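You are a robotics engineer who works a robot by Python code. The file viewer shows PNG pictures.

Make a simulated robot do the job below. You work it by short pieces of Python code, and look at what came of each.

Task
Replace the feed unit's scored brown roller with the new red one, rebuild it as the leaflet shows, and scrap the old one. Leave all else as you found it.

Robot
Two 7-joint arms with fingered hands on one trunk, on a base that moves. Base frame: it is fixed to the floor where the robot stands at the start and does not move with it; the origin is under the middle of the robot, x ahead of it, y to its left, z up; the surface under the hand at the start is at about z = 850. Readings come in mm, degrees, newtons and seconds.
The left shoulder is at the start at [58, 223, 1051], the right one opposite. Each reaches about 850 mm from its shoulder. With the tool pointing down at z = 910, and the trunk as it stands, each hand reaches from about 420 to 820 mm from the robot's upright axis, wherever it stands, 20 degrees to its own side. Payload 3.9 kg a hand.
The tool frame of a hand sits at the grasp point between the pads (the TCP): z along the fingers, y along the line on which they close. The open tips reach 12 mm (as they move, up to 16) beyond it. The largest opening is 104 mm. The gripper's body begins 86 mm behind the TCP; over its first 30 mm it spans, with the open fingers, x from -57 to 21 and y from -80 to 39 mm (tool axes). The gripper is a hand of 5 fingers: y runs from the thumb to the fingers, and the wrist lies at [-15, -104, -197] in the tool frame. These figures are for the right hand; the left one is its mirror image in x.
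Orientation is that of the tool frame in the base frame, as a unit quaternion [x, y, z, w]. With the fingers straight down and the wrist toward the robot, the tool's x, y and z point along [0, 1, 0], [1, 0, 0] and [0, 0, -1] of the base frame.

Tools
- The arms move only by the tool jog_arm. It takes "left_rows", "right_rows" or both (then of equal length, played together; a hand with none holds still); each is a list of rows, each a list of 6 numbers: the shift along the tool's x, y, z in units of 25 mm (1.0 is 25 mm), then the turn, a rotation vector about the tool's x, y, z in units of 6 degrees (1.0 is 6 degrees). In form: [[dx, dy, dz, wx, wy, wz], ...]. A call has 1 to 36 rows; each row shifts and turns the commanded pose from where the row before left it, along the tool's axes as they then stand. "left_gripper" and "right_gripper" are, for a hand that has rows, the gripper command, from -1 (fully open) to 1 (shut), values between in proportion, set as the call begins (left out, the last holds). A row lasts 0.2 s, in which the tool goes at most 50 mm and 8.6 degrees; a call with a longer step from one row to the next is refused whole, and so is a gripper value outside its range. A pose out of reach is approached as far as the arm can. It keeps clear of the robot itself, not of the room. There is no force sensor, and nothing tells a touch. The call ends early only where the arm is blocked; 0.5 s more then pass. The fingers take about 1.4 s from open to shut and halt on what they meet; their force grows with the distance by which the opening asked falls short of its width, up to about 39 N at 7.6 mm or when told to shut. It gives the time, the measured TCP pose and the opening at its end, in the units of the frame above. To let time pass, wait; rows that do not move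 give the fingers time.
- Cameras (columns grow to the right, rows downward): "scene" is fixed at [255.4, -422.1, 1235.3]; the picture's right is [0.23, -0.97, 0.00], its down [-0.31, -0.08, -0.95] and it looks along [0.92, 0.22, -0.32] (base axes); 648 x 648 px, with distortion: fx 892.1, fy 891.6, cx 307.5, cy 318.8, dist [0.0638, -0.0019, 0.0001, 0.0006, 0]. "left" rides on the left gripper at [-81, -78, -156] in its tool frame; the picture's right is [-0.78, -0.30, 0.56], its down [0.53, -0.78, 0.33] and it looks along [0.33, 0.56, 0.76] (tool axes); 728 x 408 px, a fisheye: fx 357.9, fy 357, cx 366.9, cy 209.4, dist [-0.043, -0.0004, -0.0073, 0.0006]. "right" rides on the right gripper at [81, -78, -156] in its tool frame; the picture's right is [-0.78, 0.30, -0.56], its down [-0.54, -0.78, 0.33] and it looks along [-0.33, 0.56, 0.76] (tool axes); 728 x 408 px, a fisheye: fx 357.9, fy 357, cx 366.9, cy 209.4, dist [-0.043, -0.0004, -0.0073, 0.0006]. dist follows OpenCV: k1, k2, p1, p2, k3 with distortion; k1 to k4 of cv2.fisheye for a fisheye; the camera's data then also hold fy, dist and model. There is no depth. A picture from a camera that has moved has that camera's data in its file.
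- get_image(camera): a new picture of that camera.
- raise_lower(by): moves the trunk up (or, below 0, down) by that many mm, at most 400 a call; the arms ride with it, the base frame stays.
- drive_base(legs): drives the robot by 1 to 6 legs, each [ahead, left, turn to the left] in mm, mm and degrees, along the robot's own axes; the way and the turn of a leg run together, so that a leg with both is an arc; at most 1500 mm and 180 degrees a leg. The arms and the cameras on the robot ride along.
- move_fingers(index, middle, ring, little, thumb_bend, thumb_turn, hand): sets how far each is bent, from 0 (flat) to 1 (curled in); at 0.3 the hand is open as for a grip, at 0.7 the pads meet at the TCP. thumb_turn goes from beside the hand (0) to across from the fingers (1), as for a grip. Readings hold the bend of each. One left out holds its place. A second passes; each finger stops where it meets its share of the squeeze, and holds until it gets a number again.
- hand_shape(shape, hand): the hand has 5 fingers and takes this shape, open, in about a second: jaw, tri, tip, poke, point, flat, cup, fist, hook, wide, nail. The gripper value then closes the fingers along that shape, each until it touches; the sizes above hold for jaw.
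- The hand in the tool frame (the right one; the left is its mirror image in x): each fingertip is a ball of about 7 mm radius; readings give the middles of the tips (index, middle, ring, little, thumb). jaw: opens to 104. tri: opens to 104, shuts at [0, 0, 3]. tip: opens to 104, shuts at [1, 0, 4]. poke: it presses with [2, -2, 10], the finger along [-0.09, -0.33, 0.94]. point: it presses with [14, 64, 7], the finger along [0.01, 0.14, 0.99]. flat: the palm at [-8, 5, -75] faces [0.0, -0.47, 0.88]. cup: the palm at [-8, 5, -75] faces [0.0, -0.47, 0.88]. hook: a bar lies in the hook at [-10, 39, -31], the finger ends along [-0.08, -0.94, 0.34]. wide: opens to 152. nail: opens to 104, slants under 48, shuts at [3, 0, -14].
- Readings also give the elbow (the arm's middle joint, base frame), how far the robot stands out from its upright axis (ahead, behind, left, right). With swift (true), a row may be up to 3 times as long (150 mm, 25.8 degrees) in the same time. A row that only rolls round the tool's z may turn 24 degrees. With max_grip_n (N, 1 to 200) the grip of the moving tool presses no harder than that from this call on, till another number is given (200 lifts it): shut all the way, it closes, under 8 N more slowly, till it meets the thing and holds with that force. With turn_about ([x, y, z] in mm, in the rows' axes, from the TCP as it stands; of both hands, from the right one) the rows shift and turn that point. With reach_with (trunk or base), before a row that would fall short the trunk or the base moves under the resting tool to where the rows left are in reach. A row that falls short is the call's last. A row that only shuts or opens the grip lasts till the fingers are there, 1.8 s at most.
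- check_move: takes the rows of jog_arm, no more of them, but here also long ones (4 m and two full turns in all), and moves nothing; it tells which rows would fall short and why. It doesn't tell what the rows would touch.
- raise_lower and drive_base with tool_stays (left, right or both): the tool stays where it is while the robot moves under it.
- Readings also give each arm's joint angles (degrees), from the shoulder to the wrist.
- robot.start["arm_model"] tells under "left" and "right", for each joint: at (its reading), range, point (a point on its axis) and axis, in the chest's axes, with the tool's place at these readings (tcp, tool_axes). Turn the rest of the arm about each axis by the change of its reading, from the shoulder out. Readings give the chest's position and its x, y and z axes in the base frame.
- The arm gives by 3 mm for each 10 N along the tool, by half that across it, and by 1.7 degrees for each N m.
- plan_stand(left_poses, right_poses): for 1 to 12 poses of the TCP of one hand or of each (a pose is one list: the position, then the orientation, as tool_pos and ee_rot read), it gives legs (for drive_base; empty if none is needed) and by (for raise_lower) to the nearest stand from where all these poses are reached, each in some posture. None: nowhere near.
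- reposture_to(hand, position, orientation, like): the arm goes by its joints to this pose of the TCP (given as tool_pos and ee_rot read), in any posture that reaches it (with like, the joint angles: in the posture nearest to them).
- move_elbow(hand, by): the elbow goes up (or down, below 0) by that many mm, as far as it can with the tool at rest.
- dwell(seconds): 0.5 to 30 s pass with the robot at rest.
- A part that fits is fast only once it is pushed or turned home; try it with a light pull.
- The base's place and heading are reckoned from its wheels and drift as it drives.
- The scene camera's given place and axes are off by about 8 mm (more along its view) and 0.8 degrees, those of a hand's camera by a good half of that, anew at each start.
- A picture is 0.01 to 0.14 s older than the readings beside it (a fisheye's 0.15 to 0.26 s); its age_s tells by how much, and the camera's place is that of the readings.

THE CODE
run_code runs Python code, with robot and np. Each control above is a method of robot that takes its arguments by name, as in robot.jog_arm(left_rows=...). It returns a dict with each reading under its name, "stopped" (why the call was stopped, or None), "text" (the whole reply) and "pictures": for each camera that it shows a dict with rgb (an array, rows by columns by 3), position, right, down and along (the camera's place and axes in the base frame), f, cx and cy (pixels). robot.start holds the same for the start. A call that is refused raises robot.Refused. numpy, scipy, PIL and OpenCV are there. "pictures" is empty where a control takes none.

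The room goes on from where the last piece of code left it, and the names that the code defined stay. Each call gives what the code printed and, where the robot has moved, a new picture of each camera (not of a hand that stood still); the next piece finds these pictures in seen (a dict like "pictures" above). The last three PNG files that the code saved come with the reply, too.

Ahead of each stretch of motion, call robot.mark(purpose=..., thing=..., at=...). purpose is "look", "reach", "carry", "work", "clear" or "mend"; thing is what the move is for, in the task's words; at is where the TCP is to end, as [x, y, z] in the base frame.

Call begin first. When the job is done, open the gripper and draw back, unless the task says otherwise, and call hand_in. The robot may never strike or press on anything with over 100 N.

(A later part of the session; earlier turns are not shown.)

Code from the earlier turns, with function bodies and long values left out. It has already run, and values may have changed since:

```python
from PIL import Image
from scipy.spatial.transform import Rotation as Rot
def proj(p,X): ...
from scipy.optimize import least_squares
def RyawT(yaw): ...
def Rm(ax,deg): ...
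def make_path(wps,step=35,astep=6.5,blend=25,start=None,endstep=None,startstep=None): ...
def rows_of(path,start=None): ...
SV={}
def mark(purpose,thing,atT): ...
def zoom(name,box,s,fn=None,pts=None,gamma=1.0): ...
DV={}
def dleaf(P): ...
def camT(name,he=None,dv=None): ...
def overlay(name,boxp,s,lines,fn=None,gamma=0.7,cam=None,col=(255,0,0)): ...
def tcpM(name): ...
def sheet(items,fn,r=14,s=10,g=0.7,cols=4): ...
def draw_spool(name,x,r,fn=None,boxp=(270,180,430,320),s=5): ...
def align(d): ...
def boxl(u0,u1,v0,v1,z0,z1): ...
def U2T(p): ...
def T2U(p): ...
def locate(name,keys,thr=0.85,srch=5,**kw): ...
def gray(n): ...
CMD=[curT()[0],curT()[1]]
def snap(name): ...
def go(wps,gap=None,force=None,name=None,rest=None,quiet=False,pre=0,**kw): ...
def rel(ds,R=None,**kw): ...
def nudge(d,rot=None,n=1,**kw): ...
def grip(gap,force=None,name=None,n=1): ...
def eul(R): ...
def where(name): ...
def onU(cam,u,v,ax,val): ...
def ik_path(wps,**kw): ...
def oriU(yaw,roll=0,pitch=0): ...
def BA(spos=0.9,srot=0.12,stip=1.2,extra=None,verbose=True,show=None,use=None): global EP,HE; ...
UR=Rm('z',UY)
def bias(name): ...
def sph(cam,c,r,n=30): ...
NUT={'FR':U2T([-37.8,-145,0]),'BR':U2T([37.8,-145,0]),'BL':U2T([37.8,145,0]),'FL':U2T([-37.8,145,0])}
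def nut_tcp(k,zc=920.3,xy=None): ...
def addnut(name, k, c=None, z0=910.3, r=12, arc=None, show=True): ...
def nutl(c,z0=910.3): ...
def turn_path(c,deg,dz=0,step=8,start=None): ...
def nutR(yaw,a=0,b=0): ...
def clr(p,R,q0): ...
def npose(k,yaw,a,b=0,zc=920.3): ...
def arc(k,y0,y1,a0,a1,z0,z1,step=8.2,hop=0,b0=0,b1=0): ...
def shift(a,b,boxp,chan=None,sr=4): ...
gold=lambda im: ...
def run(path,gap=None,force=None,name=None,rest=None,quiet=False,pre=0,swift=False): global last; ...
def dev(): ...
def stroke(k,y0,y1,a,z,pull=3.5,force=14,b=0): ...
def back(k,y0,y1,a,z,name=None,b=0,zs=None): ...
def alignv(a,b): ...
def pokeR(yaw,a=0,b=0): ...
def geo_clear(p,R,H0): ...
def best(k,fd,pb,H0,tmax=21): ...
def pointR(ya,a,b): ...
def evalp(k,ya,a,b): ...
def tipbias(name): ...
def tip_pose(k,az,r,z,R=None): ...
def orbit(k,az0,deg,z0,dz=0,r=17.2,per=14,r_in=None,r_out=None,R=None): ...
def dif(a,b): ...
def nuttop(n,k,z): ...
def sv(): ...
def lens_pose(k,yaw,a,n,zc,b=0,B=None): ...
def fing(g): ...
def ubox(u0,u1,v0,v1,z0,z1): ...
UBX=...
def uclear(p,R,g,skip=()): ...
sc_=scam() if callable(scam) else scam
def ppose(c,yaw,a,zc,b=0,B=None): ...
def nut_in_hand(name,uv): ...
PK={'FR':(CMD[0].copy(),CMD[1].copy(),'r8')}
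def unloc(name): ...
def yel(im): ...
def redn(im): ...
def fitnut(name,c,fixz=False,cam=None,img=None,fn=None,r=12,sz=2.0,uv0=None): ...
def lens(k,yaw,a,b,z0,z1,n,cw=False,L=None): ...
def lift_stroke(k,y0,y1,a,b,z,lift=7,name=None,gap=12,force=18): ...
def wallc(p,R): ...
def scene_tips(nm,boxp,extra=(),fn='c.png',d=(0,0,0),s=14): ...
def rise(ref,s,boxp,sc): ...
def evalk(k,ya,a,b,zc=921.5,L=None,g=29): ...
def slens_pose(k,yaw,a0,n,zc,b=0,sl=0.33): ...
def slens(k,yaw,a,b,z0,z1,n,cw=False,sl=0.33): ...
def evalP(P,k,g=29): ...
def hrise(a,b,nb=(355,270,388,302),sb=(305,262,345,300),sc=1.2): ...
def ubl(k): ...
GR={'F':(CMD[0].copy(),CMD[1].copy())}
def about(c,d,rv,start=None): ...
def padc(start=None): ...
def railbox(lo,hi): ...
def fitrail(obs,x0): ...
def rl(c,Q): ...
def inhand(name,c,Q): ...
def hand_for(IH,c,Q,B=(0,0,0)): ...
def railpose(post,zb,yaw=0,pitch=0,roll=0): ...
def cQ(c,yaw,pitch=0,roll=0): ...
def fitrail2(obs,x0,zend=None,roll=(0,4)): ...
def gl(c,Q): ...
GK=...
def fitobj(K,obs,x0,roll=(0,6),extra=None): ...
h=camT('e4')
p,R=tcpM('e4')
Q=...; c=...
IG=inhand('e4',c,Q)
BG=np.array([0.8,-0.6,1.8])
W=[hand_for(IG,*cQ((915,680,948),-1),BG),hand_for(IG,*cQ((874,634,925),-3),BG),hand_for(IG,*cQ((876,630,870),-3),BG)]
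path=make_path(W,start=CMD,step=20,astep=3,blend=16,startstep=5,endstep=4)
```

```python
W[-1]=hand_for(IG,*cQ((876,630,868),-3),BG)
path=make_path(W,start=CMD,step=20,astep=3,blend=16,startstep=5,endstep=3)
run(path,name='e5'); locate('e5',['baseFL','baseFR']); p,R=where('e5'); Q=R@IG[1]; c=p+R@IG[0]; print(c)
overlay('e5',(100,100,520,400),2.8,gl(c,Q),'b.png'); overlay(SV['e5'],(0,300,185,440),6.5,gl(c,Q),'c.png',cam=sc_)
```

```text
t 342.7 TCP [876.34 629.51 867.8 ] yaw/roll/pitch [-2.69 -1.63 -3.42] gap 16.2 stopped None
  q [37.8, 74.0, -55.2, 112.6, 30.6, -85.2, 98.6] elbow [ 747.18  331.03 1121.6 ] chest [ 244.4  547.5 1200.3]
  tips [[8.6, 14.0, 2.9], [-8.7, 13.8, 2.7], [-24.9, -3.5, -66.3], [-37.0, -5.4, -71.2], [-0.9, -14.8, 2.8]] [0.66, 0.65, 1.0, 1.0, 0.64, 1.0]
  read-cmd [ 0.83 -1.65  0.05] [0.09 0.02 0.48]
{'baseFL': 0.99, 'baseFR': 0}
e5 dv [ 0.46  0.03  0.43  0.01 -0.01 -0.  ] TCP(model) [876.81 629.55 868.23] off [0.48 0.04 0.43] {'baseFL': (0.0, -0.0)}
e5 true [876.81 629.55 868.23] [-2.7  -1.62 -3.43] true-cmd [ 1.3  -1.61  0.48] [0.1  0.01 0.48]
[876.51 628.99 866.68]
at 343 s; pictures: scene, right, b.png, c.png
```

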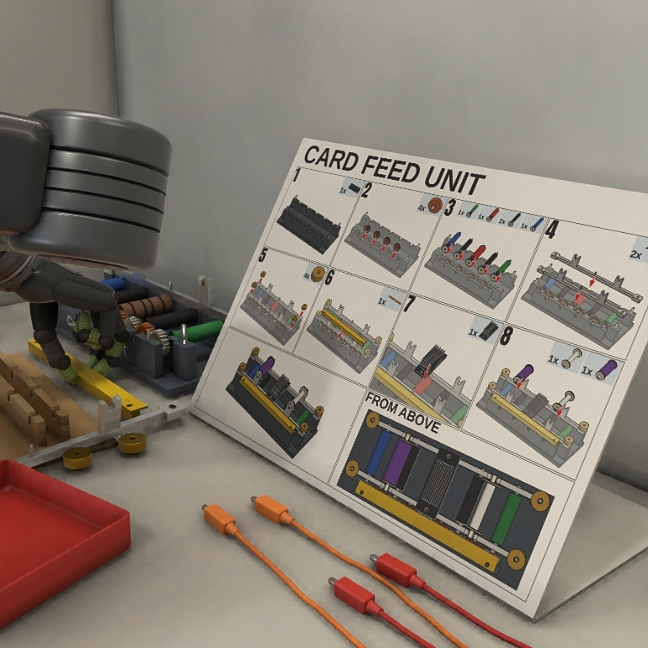

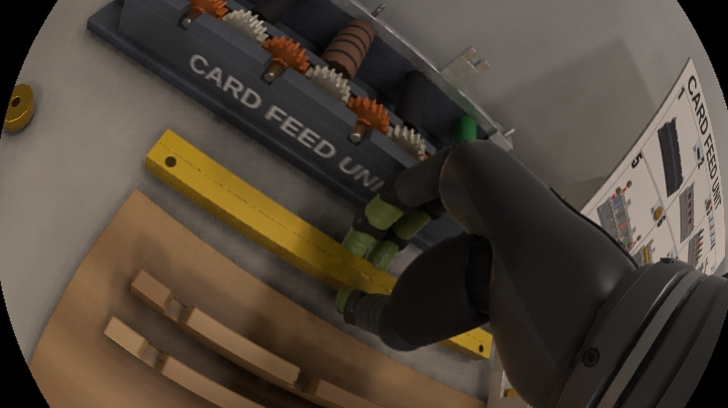

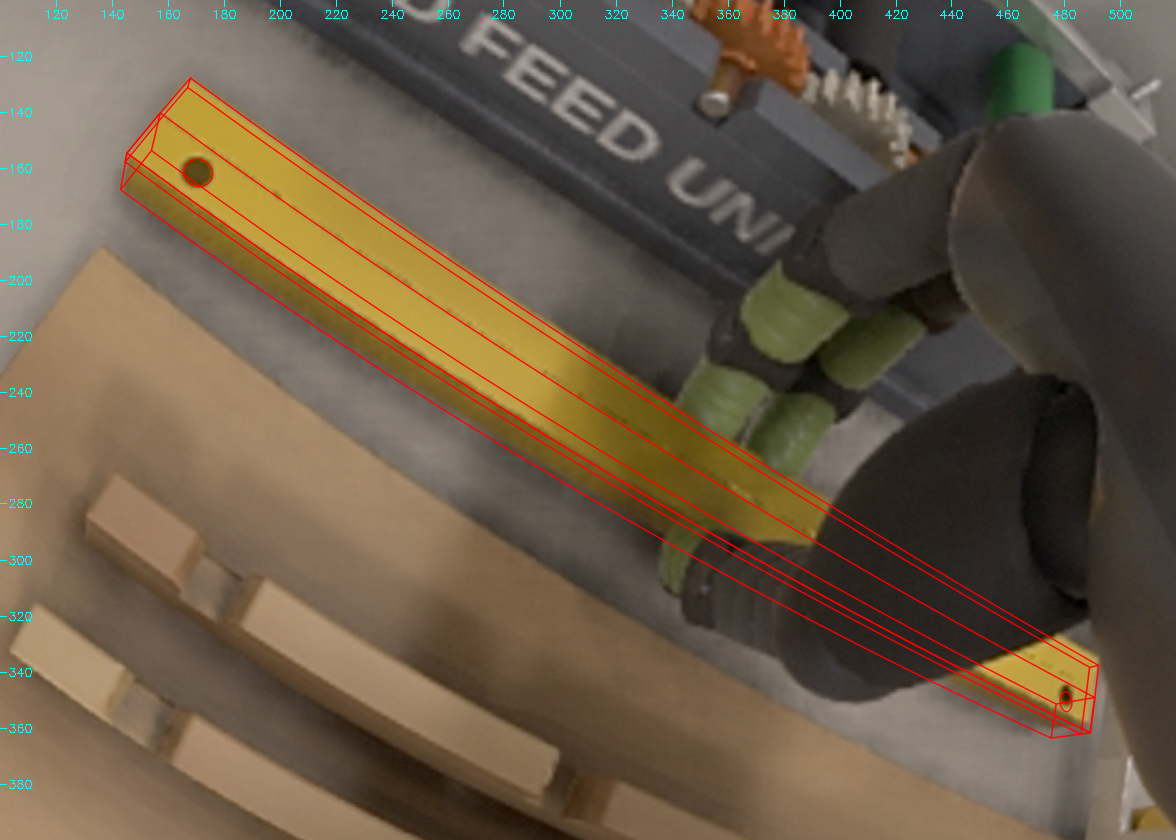

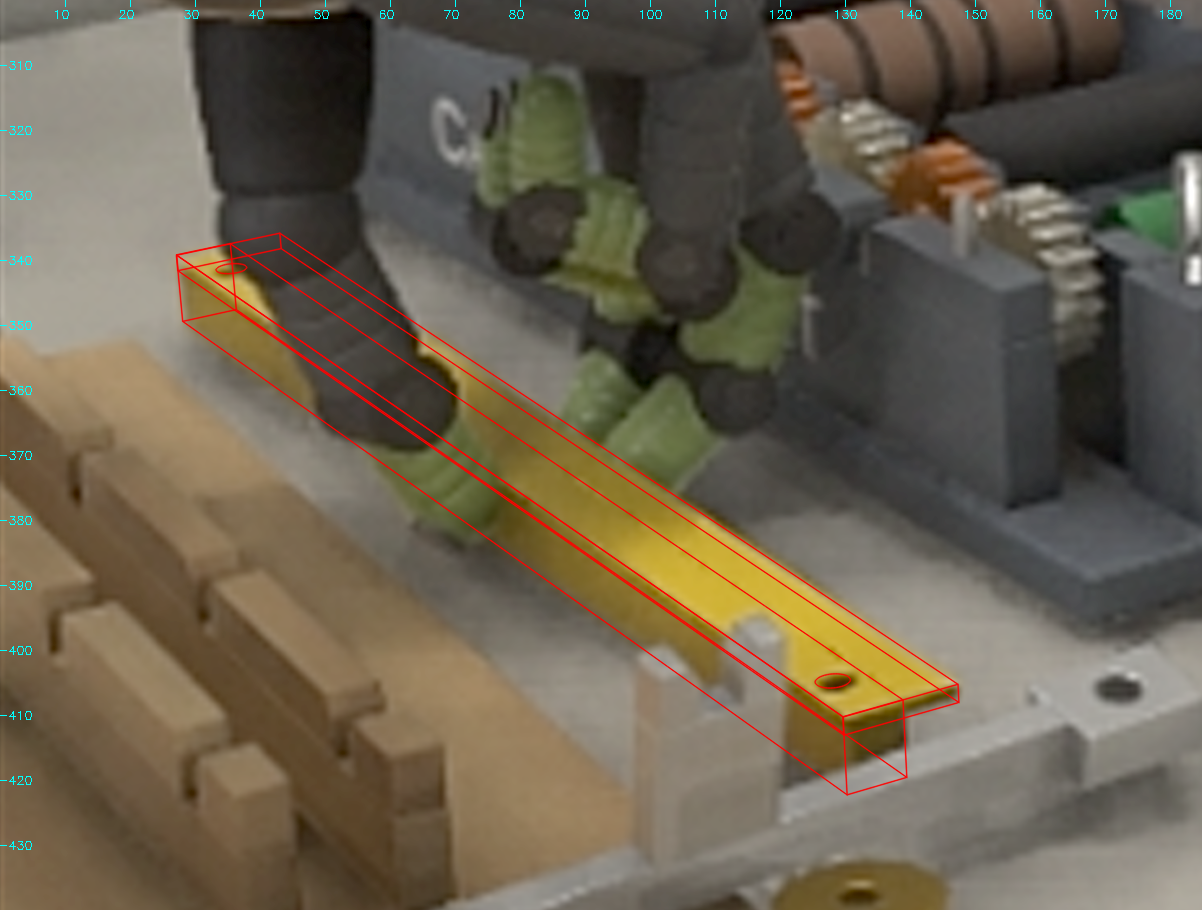

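```python
rel([[0,0,-4.4]],step=3,endstep=2,quiet=True)
mark('clear','yellow guard',CMD[0]+[0,0,40])
grip(26,n=2,name='e6'); PK['guard']=(CMD[0].copy(),CMD[1].copy(),'e6')
NUT['brail']=U2T([38.05,-21,0]); BN=np.array([0.8,-0.8,1.8])
pG,RG_=npose('brail',0,0,-5,905.0)
path=make_path([(CMD[0]+[-2,0,62],None),(np.array([950,660,958.]),RG_),(pG+[0,0,40],RG_),(pG+[0,0,13],RG_)],start=CMD,step=36,astep=8,blend=18,startstep=8,endstep=4)
UBX['gears']=ubox(-56,-46,-108,108,850,909.5)
w=ik_path(path); cl=[uclear(p+BN,R,26)[:2] for p,R in path]; print(cl)
zoom(SV['e6'],(0,300,185,440),6.5,'c.png')
```

```text
t 345.9 TCP [875.51 630.52 863.4 ] yaw/roll/pitch [-2.79 -1.63 -3.42] gap 25.3 stopped None
  q [39.7, 74.2, -58.0, 112.6, 30.6, -84.7, 99.6] elbow [ 745.36  332.94 1125.8 ] chest [ 243.32  546.26 1199.6 ]
  tips [[7.9, 16.5, 4.4], [-8.0, 18.3, 4.3], [-24.9, -3.5, -66.3], [-37.0, -5.4, -71.2], [-0.6, -18.8, 2.5]] [0.63, 0.61, 1.0, 1.0, 0.6, 1.0]
  read-cmd [ 0.   -0.64  0.05] [0.09 0.02 0.38]
9 rows; leaflet 102 wall 26 ikerr 0.0 end q [ 56.  62. -53.  77.  35. -74.  70.] elbow [ 760.  400. 1111.]
[(np.float64(7.2), 'front'), (np.float64(14.3), 'front'), (np.float64(28.6), 'front'), (np.float64(22.4), 'gears'), (np.float64(33.7), 'gears'), (np.float64(32.3), 'gears'), (np.float64(23.6), 'postBR'), (np.float64(20.8), 'pinB'), (np.float64(13.7), 'brail'), (np.float64(9.7), 'brail')]
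at 346 s; pictures: scene, right, c.png
```

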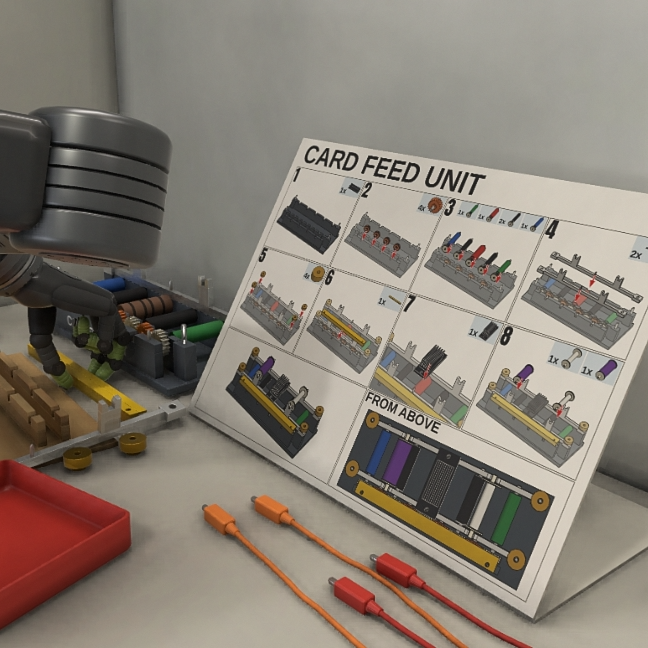

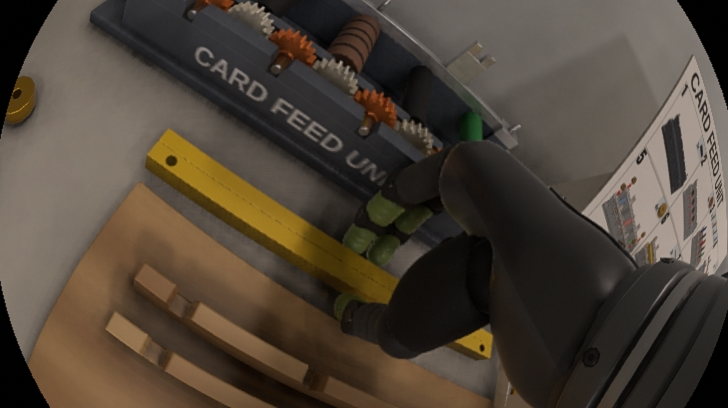

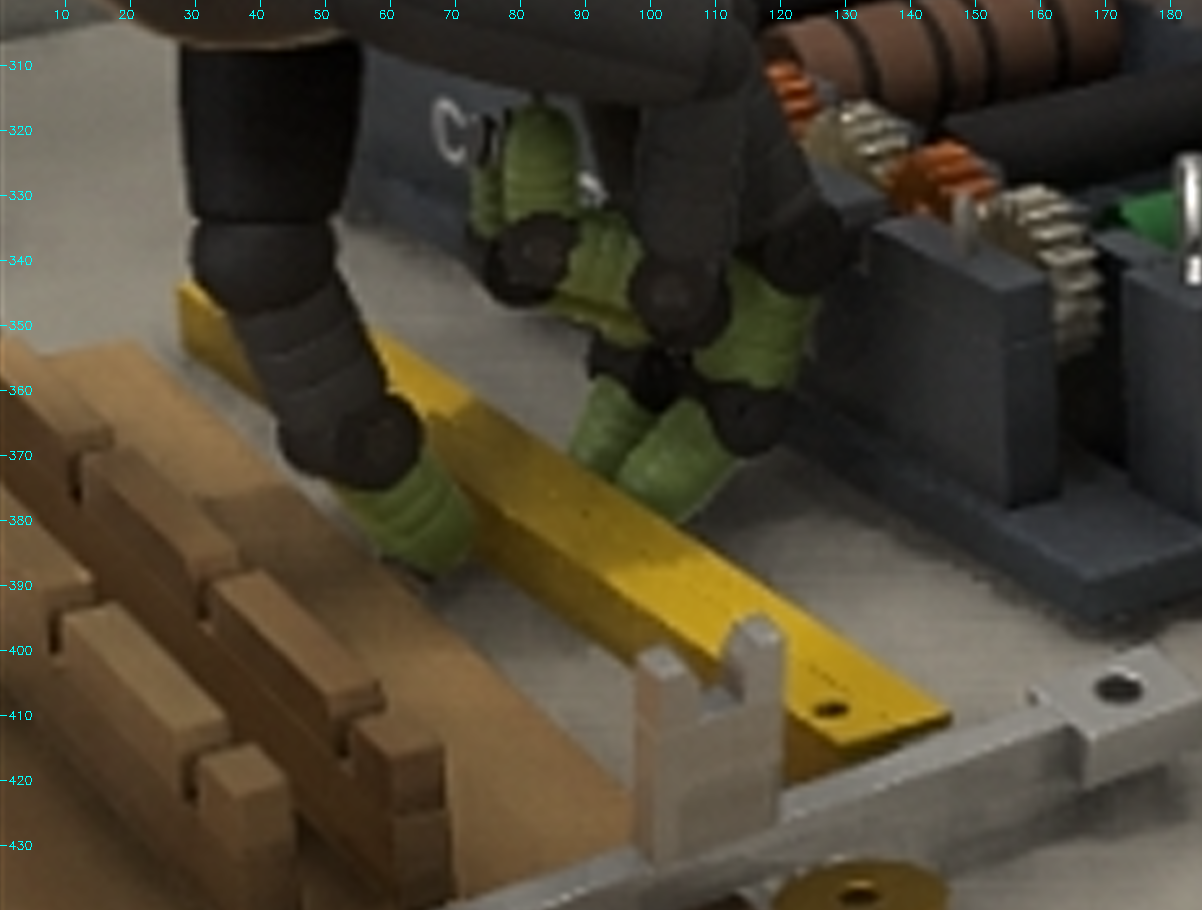

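```python
path=make_path([(CMD[0]+[0.5,0,62],None),(np.array([950,660,958.]),RG_),(pG+[0,0,40],RG_),(pG+[0,0,13],RG_)],start=CMD,step=36,astep=8,blend=18,startstep=7,endstep=4)
mark('reach','rear rail',pG)
run(path[:2],quiet=True); run(path[2:],gap=16,name='i0')
# new fixed landmarks: stud tips and guard pins
STUD={k:np.r_[NUT[k][:2],922.4] for k in ('FL','FR','BL','BR')}
locate('i0',['baseFL','baseFR']); p,R=where('i0'); print('pad centre',p+R@[0,0.6,5.6],NUT['brail'])
RR0=(U2T([38.05,0,910.3]),UR)
overlay('i0',(20,20,520,400),2.5,rl(*RR0)+[np.array([STUD[k],STUD[k]-[0,0,21.7]]) for k in STUD],'b.png'); scene_tips('i0',(130,245,230,325),rl(*RR0),s=10)
```

```text
t 349.0 TCP [1032.82  675.76  920.  ] yaw/roll/pitch [-0.02  0.01 -5.18] gap 15.5 stopped None
  q [54.7, 63.2, -52.5, 78.1, 34.9, -73.2, 69.9] elbow [ 757.71  398.61 1112.9 ] chest [ 244.42  548.   1199.  ]
  tips [[7.4, 14.7, 4.6], [-8.9, 16.0, 4.3], [-25.0, -6.9, -55.4], [-35.9, -8.3, -62.4], [-0.1, -16.0, 2.6]] [0.63, 0.64, 0.95, 0.96, 0.64, 1.0]
  read-cmd [ 0.62 -0.55 -1.73] [ 0.01 -0.18  0.43]
Traceback (most recent call last):
  File "code48", line 11, in locate
    if it==0: pnp(name,spos=4,srot=0.4,v=False)
              ~~~^^^^^^^^^^^^^^^^^^^^^^^^^^^^^^
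  File "code30", line 33, in pnp
    s=least_squares(f,np.zeros(6),loss='soft_l1',f_scale=2); DV[name]=s.x
  File "code30", line 32, in <lambda>
    f=lambda d: np.r_[(proj(camT(name,None,d),X)-uv).ravel()/0.4,d[:3]/spos,d[3:]/srot]
                       ~~~~^^^^^^^^^^^^^^^^^^^^^
  File "code2", line 25, in proj
    c=(X-p['position'])@Rcam(p)
       ~^~~~~~~~~~~~~~
ValueError: operands could not be broadcast together with shapes (1,0) (3,)
at 349 s; pictures: scene, right
```

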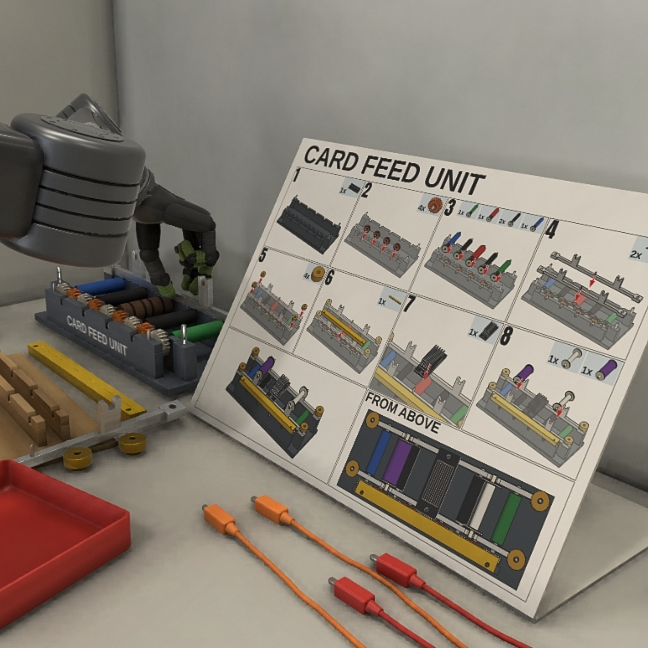

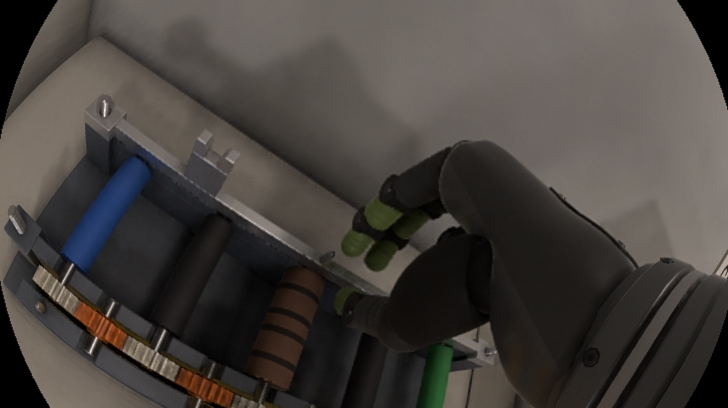

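```python
unloc('i0'); STUD={k:np.r_[NUT[k][:2],922.4] for k in ('FL','FR','BL','BR')}
p,R=where('i0'); print('pad centre',p+R@[0,0.6,5.6],NUT['brail'])
RR0=(U2T([38.05,0,910.3]),UR); SL=[np.array([STUD[k],STUD[k]-[0,0,21.7]]) for k in STUD]
overlay('i0',(0,80,520,400),3,rl(*RR0)+SL,'b.png'); scene_tips('i0',(130,245,230,325),rl(*RR0),s=10)
h=camT('i0'); sheet([('i0',proj(h,X)[0],k) for k,X in list(STUD.items())+[('pinB',U2T([38.05,0,921.5]))] if 14<proj(h,X)[0][0]<710 and 14<proj(h,X)[0][1]<394],'a.png',r=14,s=12)
```

```text
i0 true [1032.82  675.76  920.  ] [-0.02  0.01 -5.18] true-cmd [ 0.62 -0.55 -1.73] [ 0.01 -0.18  0.43]
pad centre [1033.92  675.76  914.48] [1034.08  675.5     0.  ]
at 349 s; pictures: b.png, c.png, a.png
```

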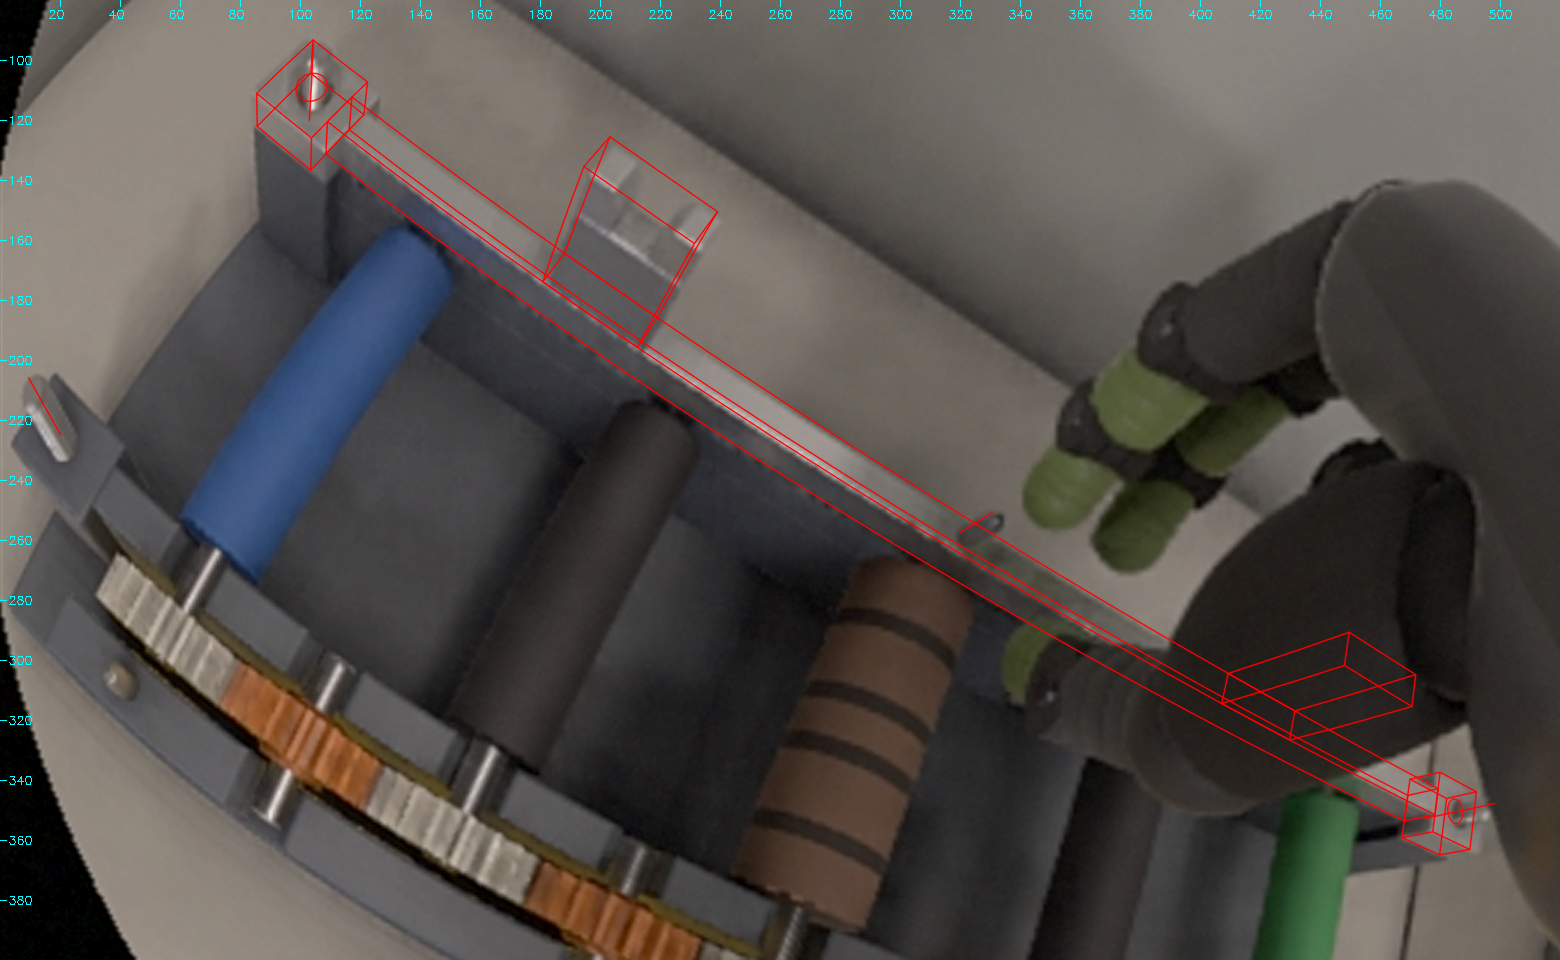

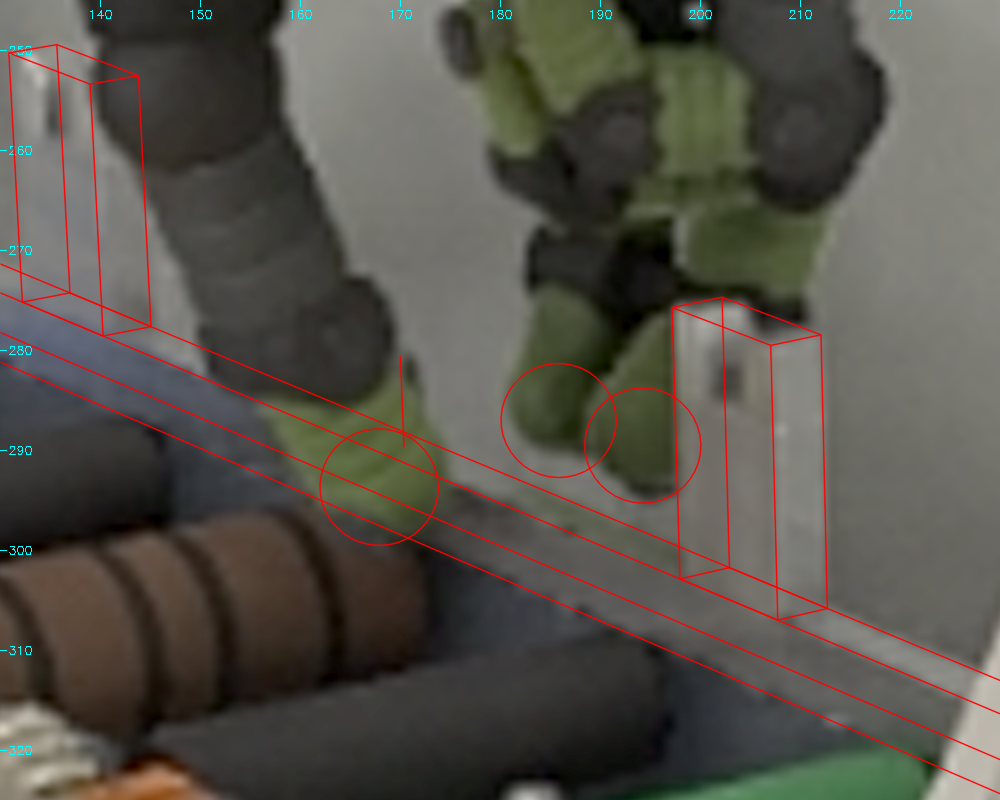

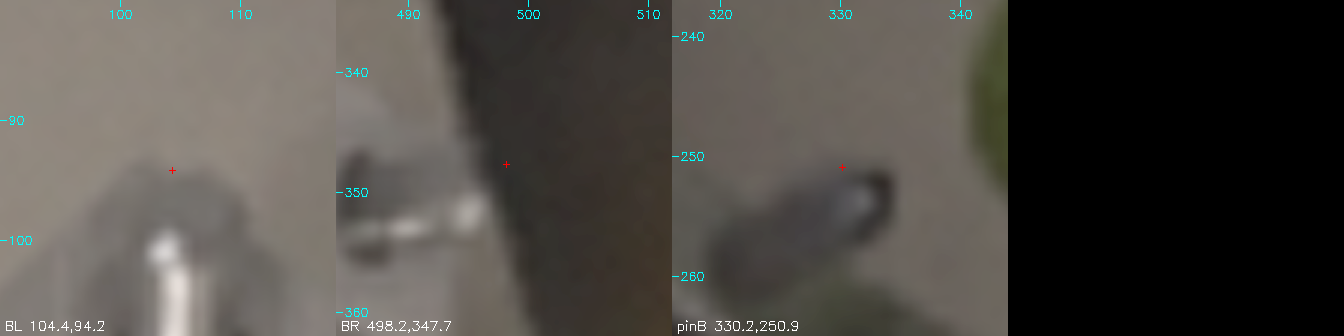

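```python
rel([[-0.8,-0.5,-11]],step=7,endstep=2.5,quiet=True)
grip(2,force=18,n=4,name='i1'); GR['B']=(CMD[0].copy(),CMD[1].copy())
mark('carry','rear rail',[760,690,890])
rel([[0,0,12]],step=5,name='i2')
Image.fromarray(np.vstack([zoom(SV[n],(95,240,235,325),7) for n in ('i1','i2')])).save('c.png')
Image.fromarray(np.vstack([zoom(n,(70,70,520,390),2.3,gamma=0.7) for n in ('i1','i2')])).save('b.png')
```

```text
t 352.7 TCP [1032.66  675.64  910.4 ] yaw/roll/pitch [-0.02  0.01 -5.18] gap 2.8 stopped None
  q [53.6, 63.0, -52.7, 77.7, 34.3, -72.2, 70.7] elbow [ 761.94  397.78 1109.5 ] chest [ 244.76  547.87 1199.  ]
  tips [[8.0, 7.1, 4.2], [-9.4, 6.4, 3.7], [-24.9, -6.6, -62.0], [-35.5, -8.7, -67.1], [-0.7, -8.4, 2.0]] [0.7, 0.7, 1.0, 1.0, 0.68, 1.0]
  read-cmd [ 1.26 -0.17 -0.33] [ 0.01 -0.18  0.43]
t 354.2 TCP [1032.15  674.44  922.4 ] yaw/roll/pitch [-0.02  0.01 -5.18] gap 2.8 stopped None
  q [54.5, 63.5, -52.1, 78.6, 34.9, -73.6, 69.8] elbow [ 759.21  398.56 1113.2 ] chest [ 245.06  547.96 1199.  ]
  tips [[8.0, 7.1, 4.2], [-9.4, 6.4, 3.7], [-25.1, -5.2, -65.2], [-37.9, -5.8, -71.5], [-0.7, -8.4, 2.0]] [0.69, 0.7, 1.0, 1.0, 0.68, 1.0]
  read-cmd [ 0.76 -1.37 -0.33] [ 0.01 -0.18  0.43]
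at 354 s; pictures: scene, right, c.png, b.png
```

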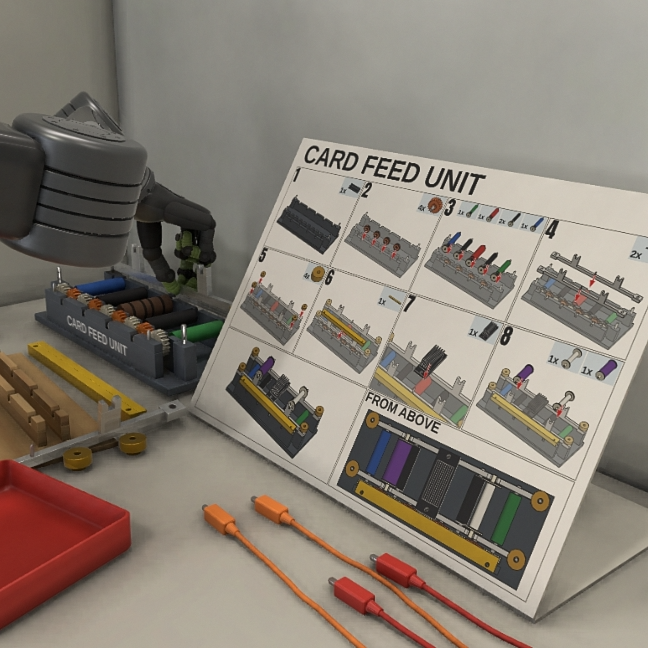

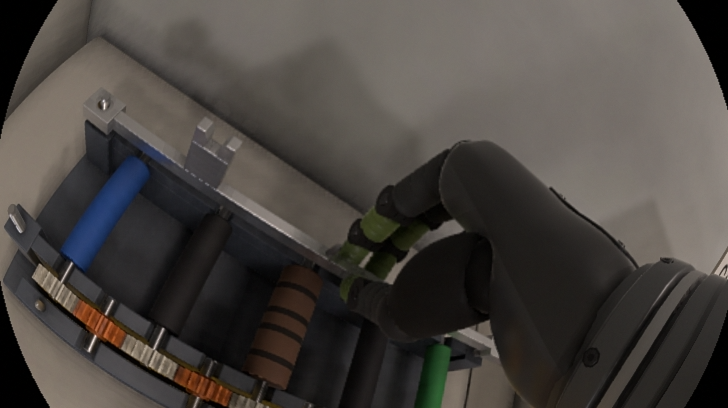

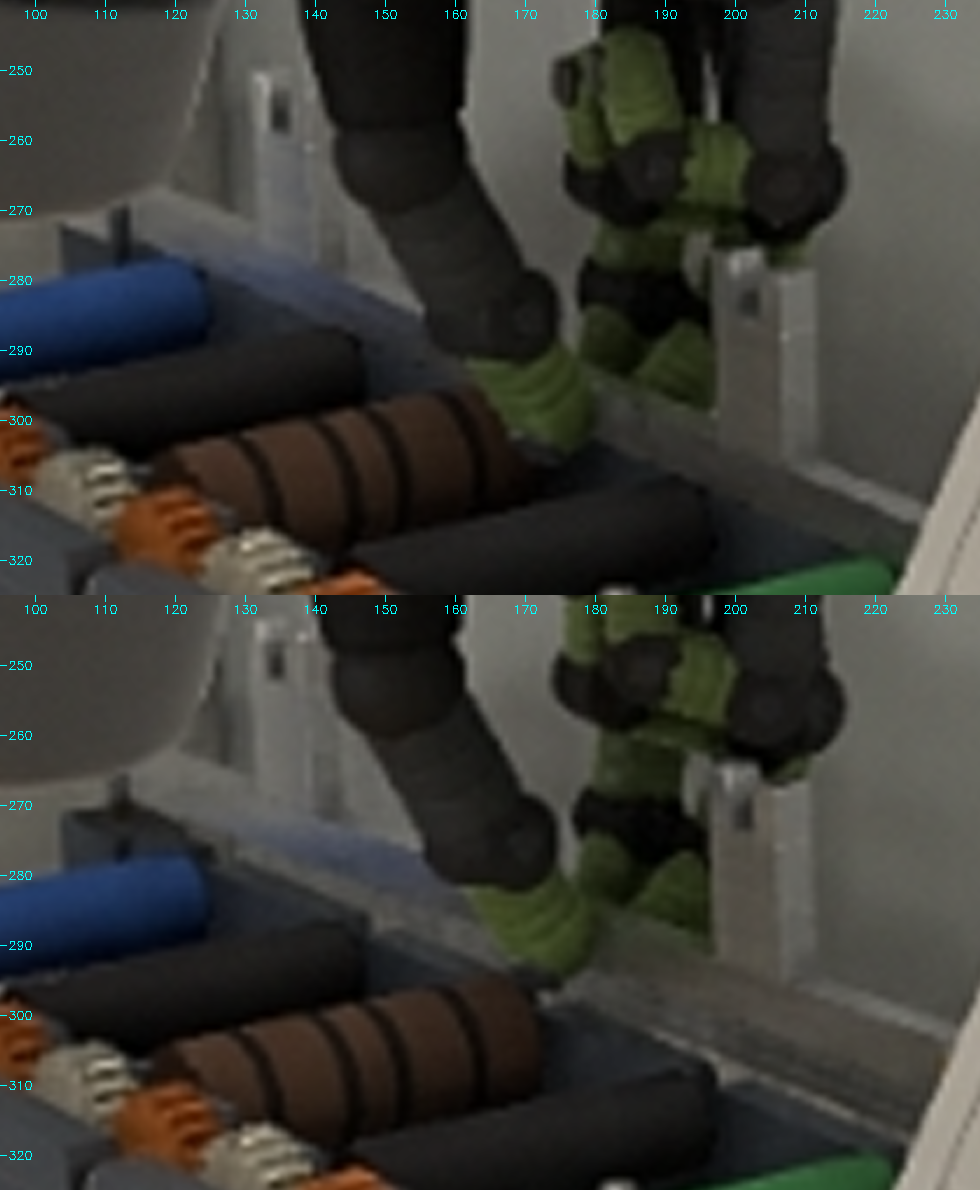

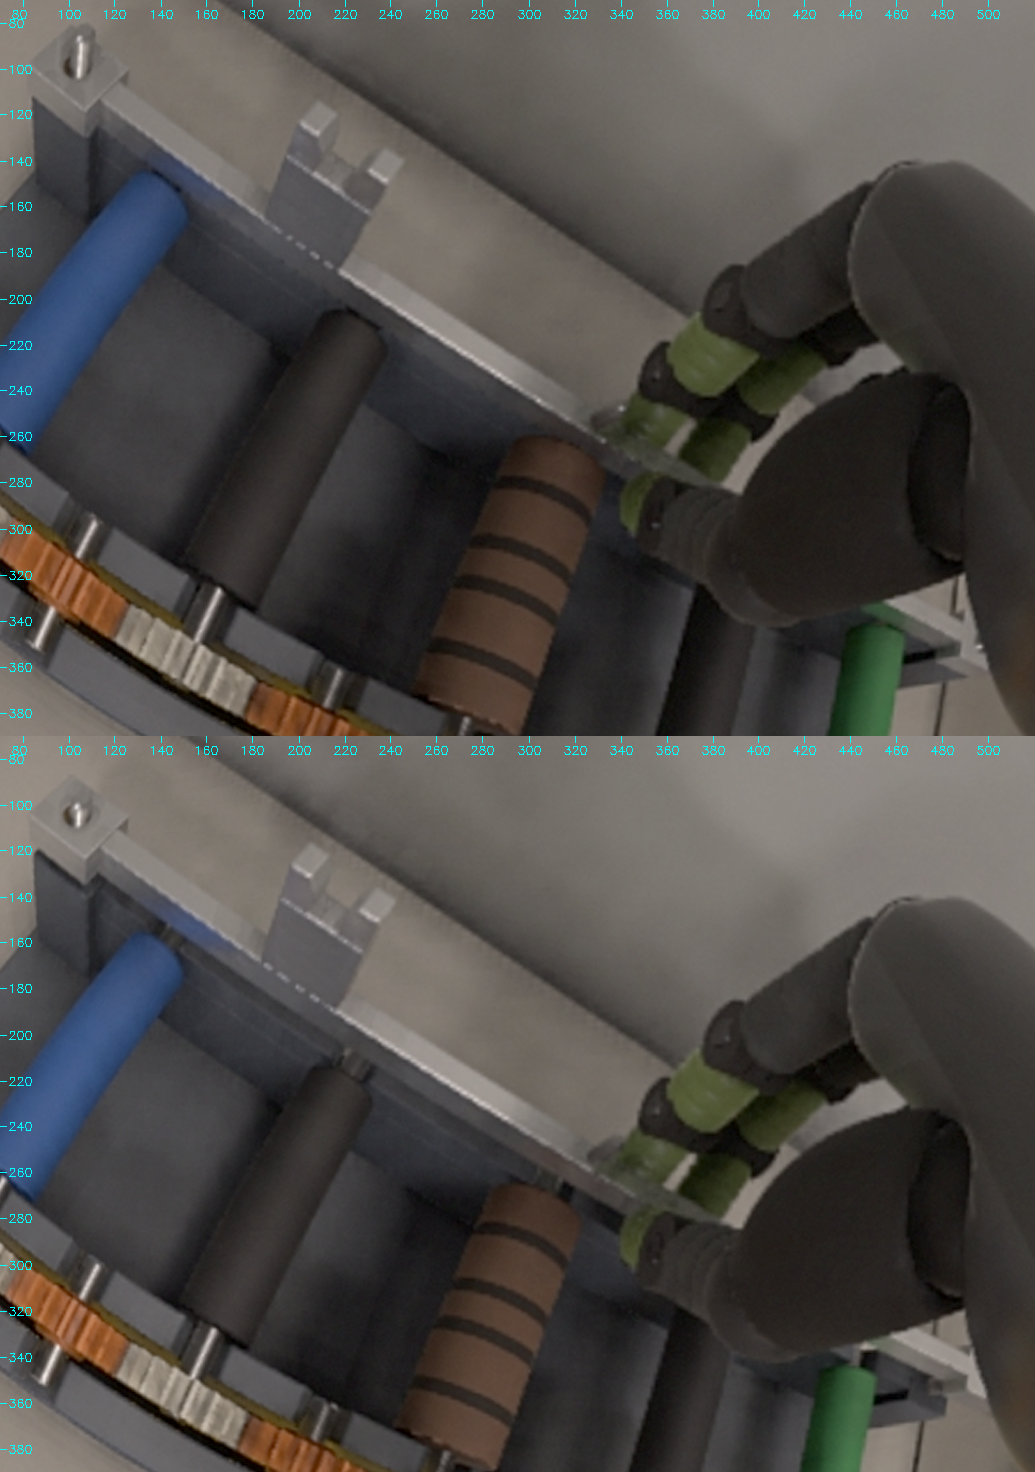

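```python
go([about(padc(),[0,0,17],[1.4,0,0])],step=6,name='i3')
DV['i3']=np.array([1.3,1.2,1.5,0,0,0]); c,Q=U2T([38.05,0,910.3+29]),UR
overlay('i3',(70,60,520,390),3,rl(c,Q)+SL,'b.png'); overlay(SV['i3'],(95,220,235,325),8,rl(c,Q),'c.png',cam=sc_)
```

```text
t 355.7 TCP [1030.61  673.85  939.3 ] yaw/roll/pitch [-0.19  1.55 -4.95] gap 3.3 stopped None
  q [55.1, 64.7, -50.8, 80.1, 36.4, -74.5, 69.4] elbow [ 760.45  391.01 1119.6 ] chest [ 244.56  547.98 1199.  ]
  tips [[8.0, 7.1, 4.2], [-9.4, 6.4, 3.7], [-25.1, -5.2, -65.2], [-37.9, -5.8, -71.5], [-1.4, -8.8, 1.6]] [0.7, 0.7, 1.0, 1.0, 0.68, 1.0]
  read-cmd [-0.79 -1.82 -0.42] [0.16 0.04 0.4 ]
at 356 s; pictures: scene, right, b.png, c.png
```

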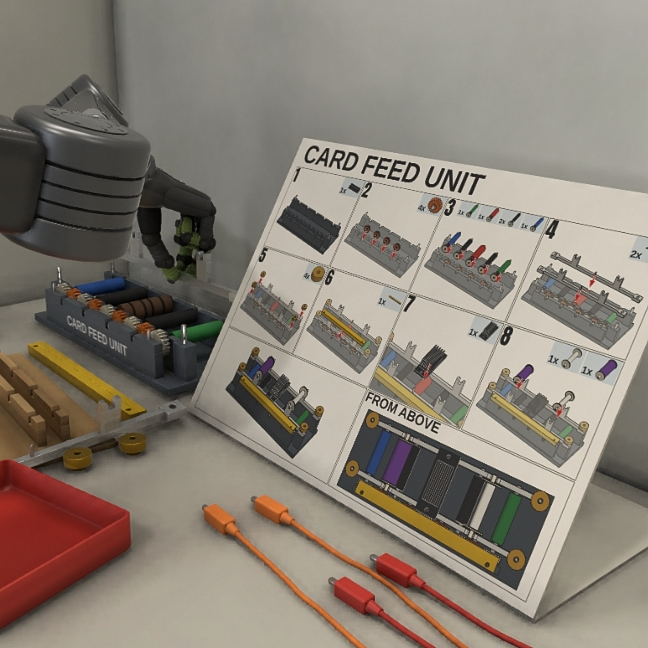

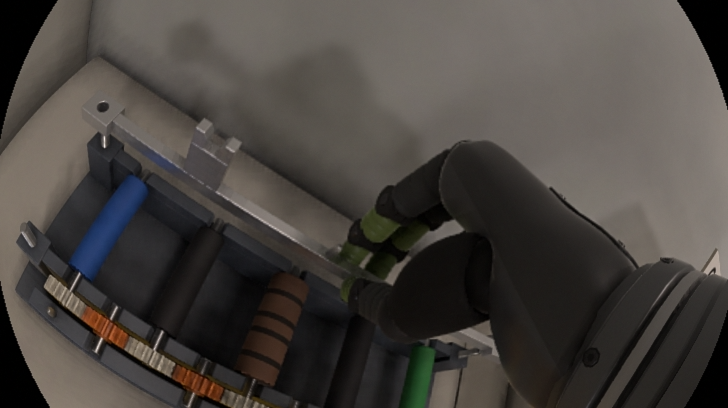

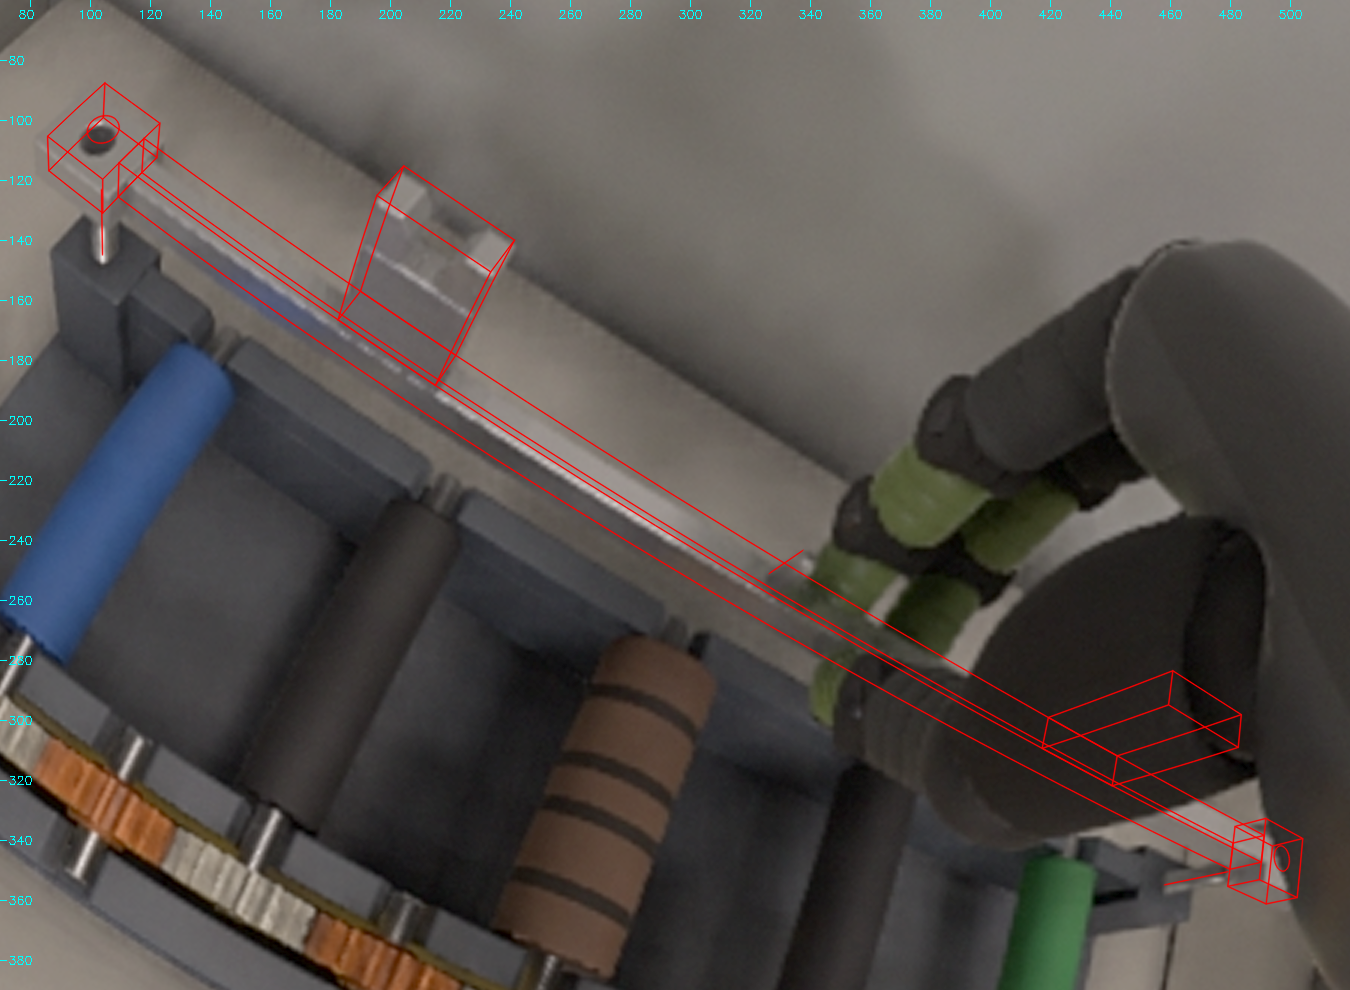

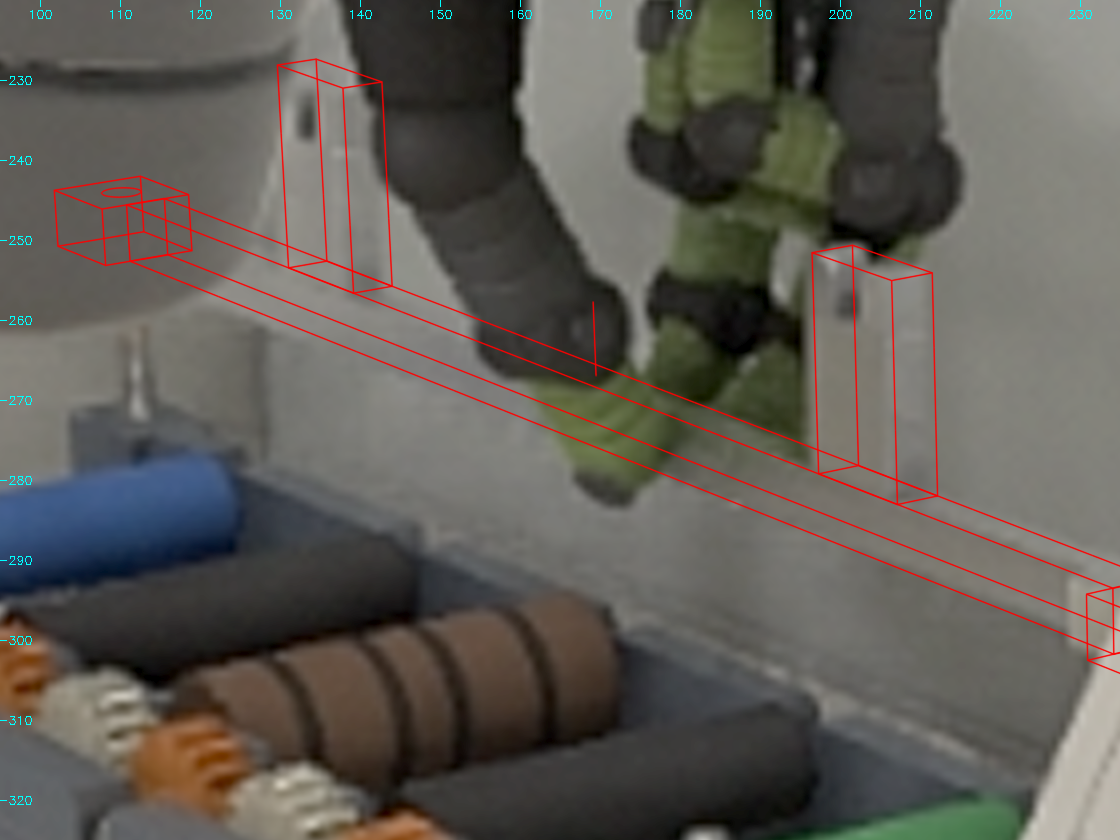

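```python
h=camT('i3'); p,R=tcpM('i3')
c,Q=cQ((1033.0,695.6,938.2),-0.3,-0.2,0); IR=inhand('i3',c,Q); BR_=np.array([0.8,-0.8,1.2])
RKO=np.array([832,477.5,0]); RKY=-5.8
def rk(ul,vl,z=0): return RKO+Rm('z',RKY)@[ul-870.5,vl-506,0]+[0,0,z]
print(rk(745,715),rk(672,564),rk(672,644))
W=[hand_for(IR,*cQ((1020,697,972),2),BR_),hand_for(IR,*cQ((890,700,975),38),BR_),hand_for(IR,*cQ((765,698,960),78),BR_),hand_for(IR,*cQ(rk(745,715,925),84.2),BR_)]
path=make_path(W,start=CMD,step=26,astep=5.5,blend=25,startstep=6,endstep=5)
w=ik_path(path); print(len(path)); print(robot.check_move(right_rows=rows_of(path,start=CMD))['text'][:100])
for p_,R_ in path[::2]:
    Q_=R_@IR[1]; c_=p_+BR_+R_@IR[0]; print((Q_@[0,153,-9.6]+c_).round(0),(Q_@[0,-153,-9.6]+c_).round(0),round(dleaf(Q_@[0,-153,0]+c_)[0]))
```

```text
[728.26 698.11   0.  ] [640.38 555.26   0.  ] [648.46 634.85   0.  ]
16 rows; leaflet 122 wall 31 ikerr 0.0 end q [ 42.  88. -57. 122.  78. -35.   6.] elbow [ 729.  280. 1185.]
20
every row is in reach
right fingertips at the last pose, as now bent (base frame): [[1009.0, 151.0, 
[1031.  849.  936.] [1030.  543.  937.] 70
[998. 850. 962.] [1023.  545.  962.] 60
[932. 847. 963.] [1012.  551.  963.] 62
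[867. 838. 964.] [1000.  562.  964.] 70
[805. 823. 965.] [987. 577. 965.] 84
[749. 804. 962.] [973. 596. 962.] 104
[698. 782. 958.] [957. 618. 958.] 128
[652. 756. 954.] [937. 642. 954.] 155
[612. 728. 945.] [911. 668. 945.] 184
[582. 716. 921.] [886. 680. 921.] 200
at 356 s; pictures: scene
```

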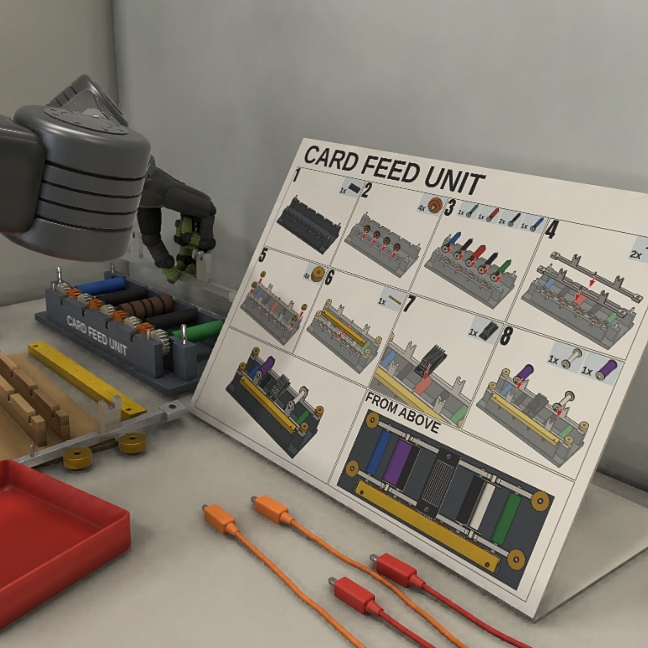

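```python
W[-1]=hand_for(IR,*cQ(rk(745,715,945),84.2),BR_); W[-2]=hand_for(IR,*cQ((775,698,968),76),BR_)
path=make_path(W,start=CMD,step=26,astep=5.5,blend=25,startstep=6,endstep=5)
run(path,name='i4'); p,R=tcpM('i4'); Q=R@IR[1]; c=p+R@IR[0]
def rackl():
    L_=[np.array([rk(610,506,854),rk(870.5,506,854),rk(870.5,783,854),rk(610,783,854),rk(610,506,854)])]
    L_=[np.linspace(a,b,12) for a,b in zip(L_[0][:-1],L_[0][1:])]
    for ul in (633,710): L_+=[np.linspace(rk(ul+d,506,881),rk(ul+d,783,881),12) for d in (-3.5,3.5)]
    for ul in (810,832): L_+=[np.linspace(rk(ul+d,535,881),rk(ul+d,757,881),12) for d in (-4,4)]
    return L_
overlay('i4',(0,0,560,408),2.6,rl(c,Q)+rackl(),'b.png')
```

```text
t 360.2 TCP [747.29 692.14 946.8 ] yaw/roll/pitch [84.58  5.32  1.4 ] gap 2.4 stopped None
  q [40.3, 90.5, -52.5, 123.0, 81.4, -36.4, 4.9] elbow [ 726.02  278.35 1196.9 ] chest [ 244.58  546.9  1198.9 ]
  tips [[7.4, 5.7, 4.8], [-9.4, 6.4, 3.7], [-25.1, -5.2, -65.2], [-37.9, -5.8, -71.5], [-1.8, -9.2, 1.9]] [0.7, 0.7, 1.0, 1.0, 0.68, 1.0]
  read-cmd [-0.53 -3.72  0.47] [0.22 0.12 0.15]
at 360 s; pictures: scene, right, b.png
```

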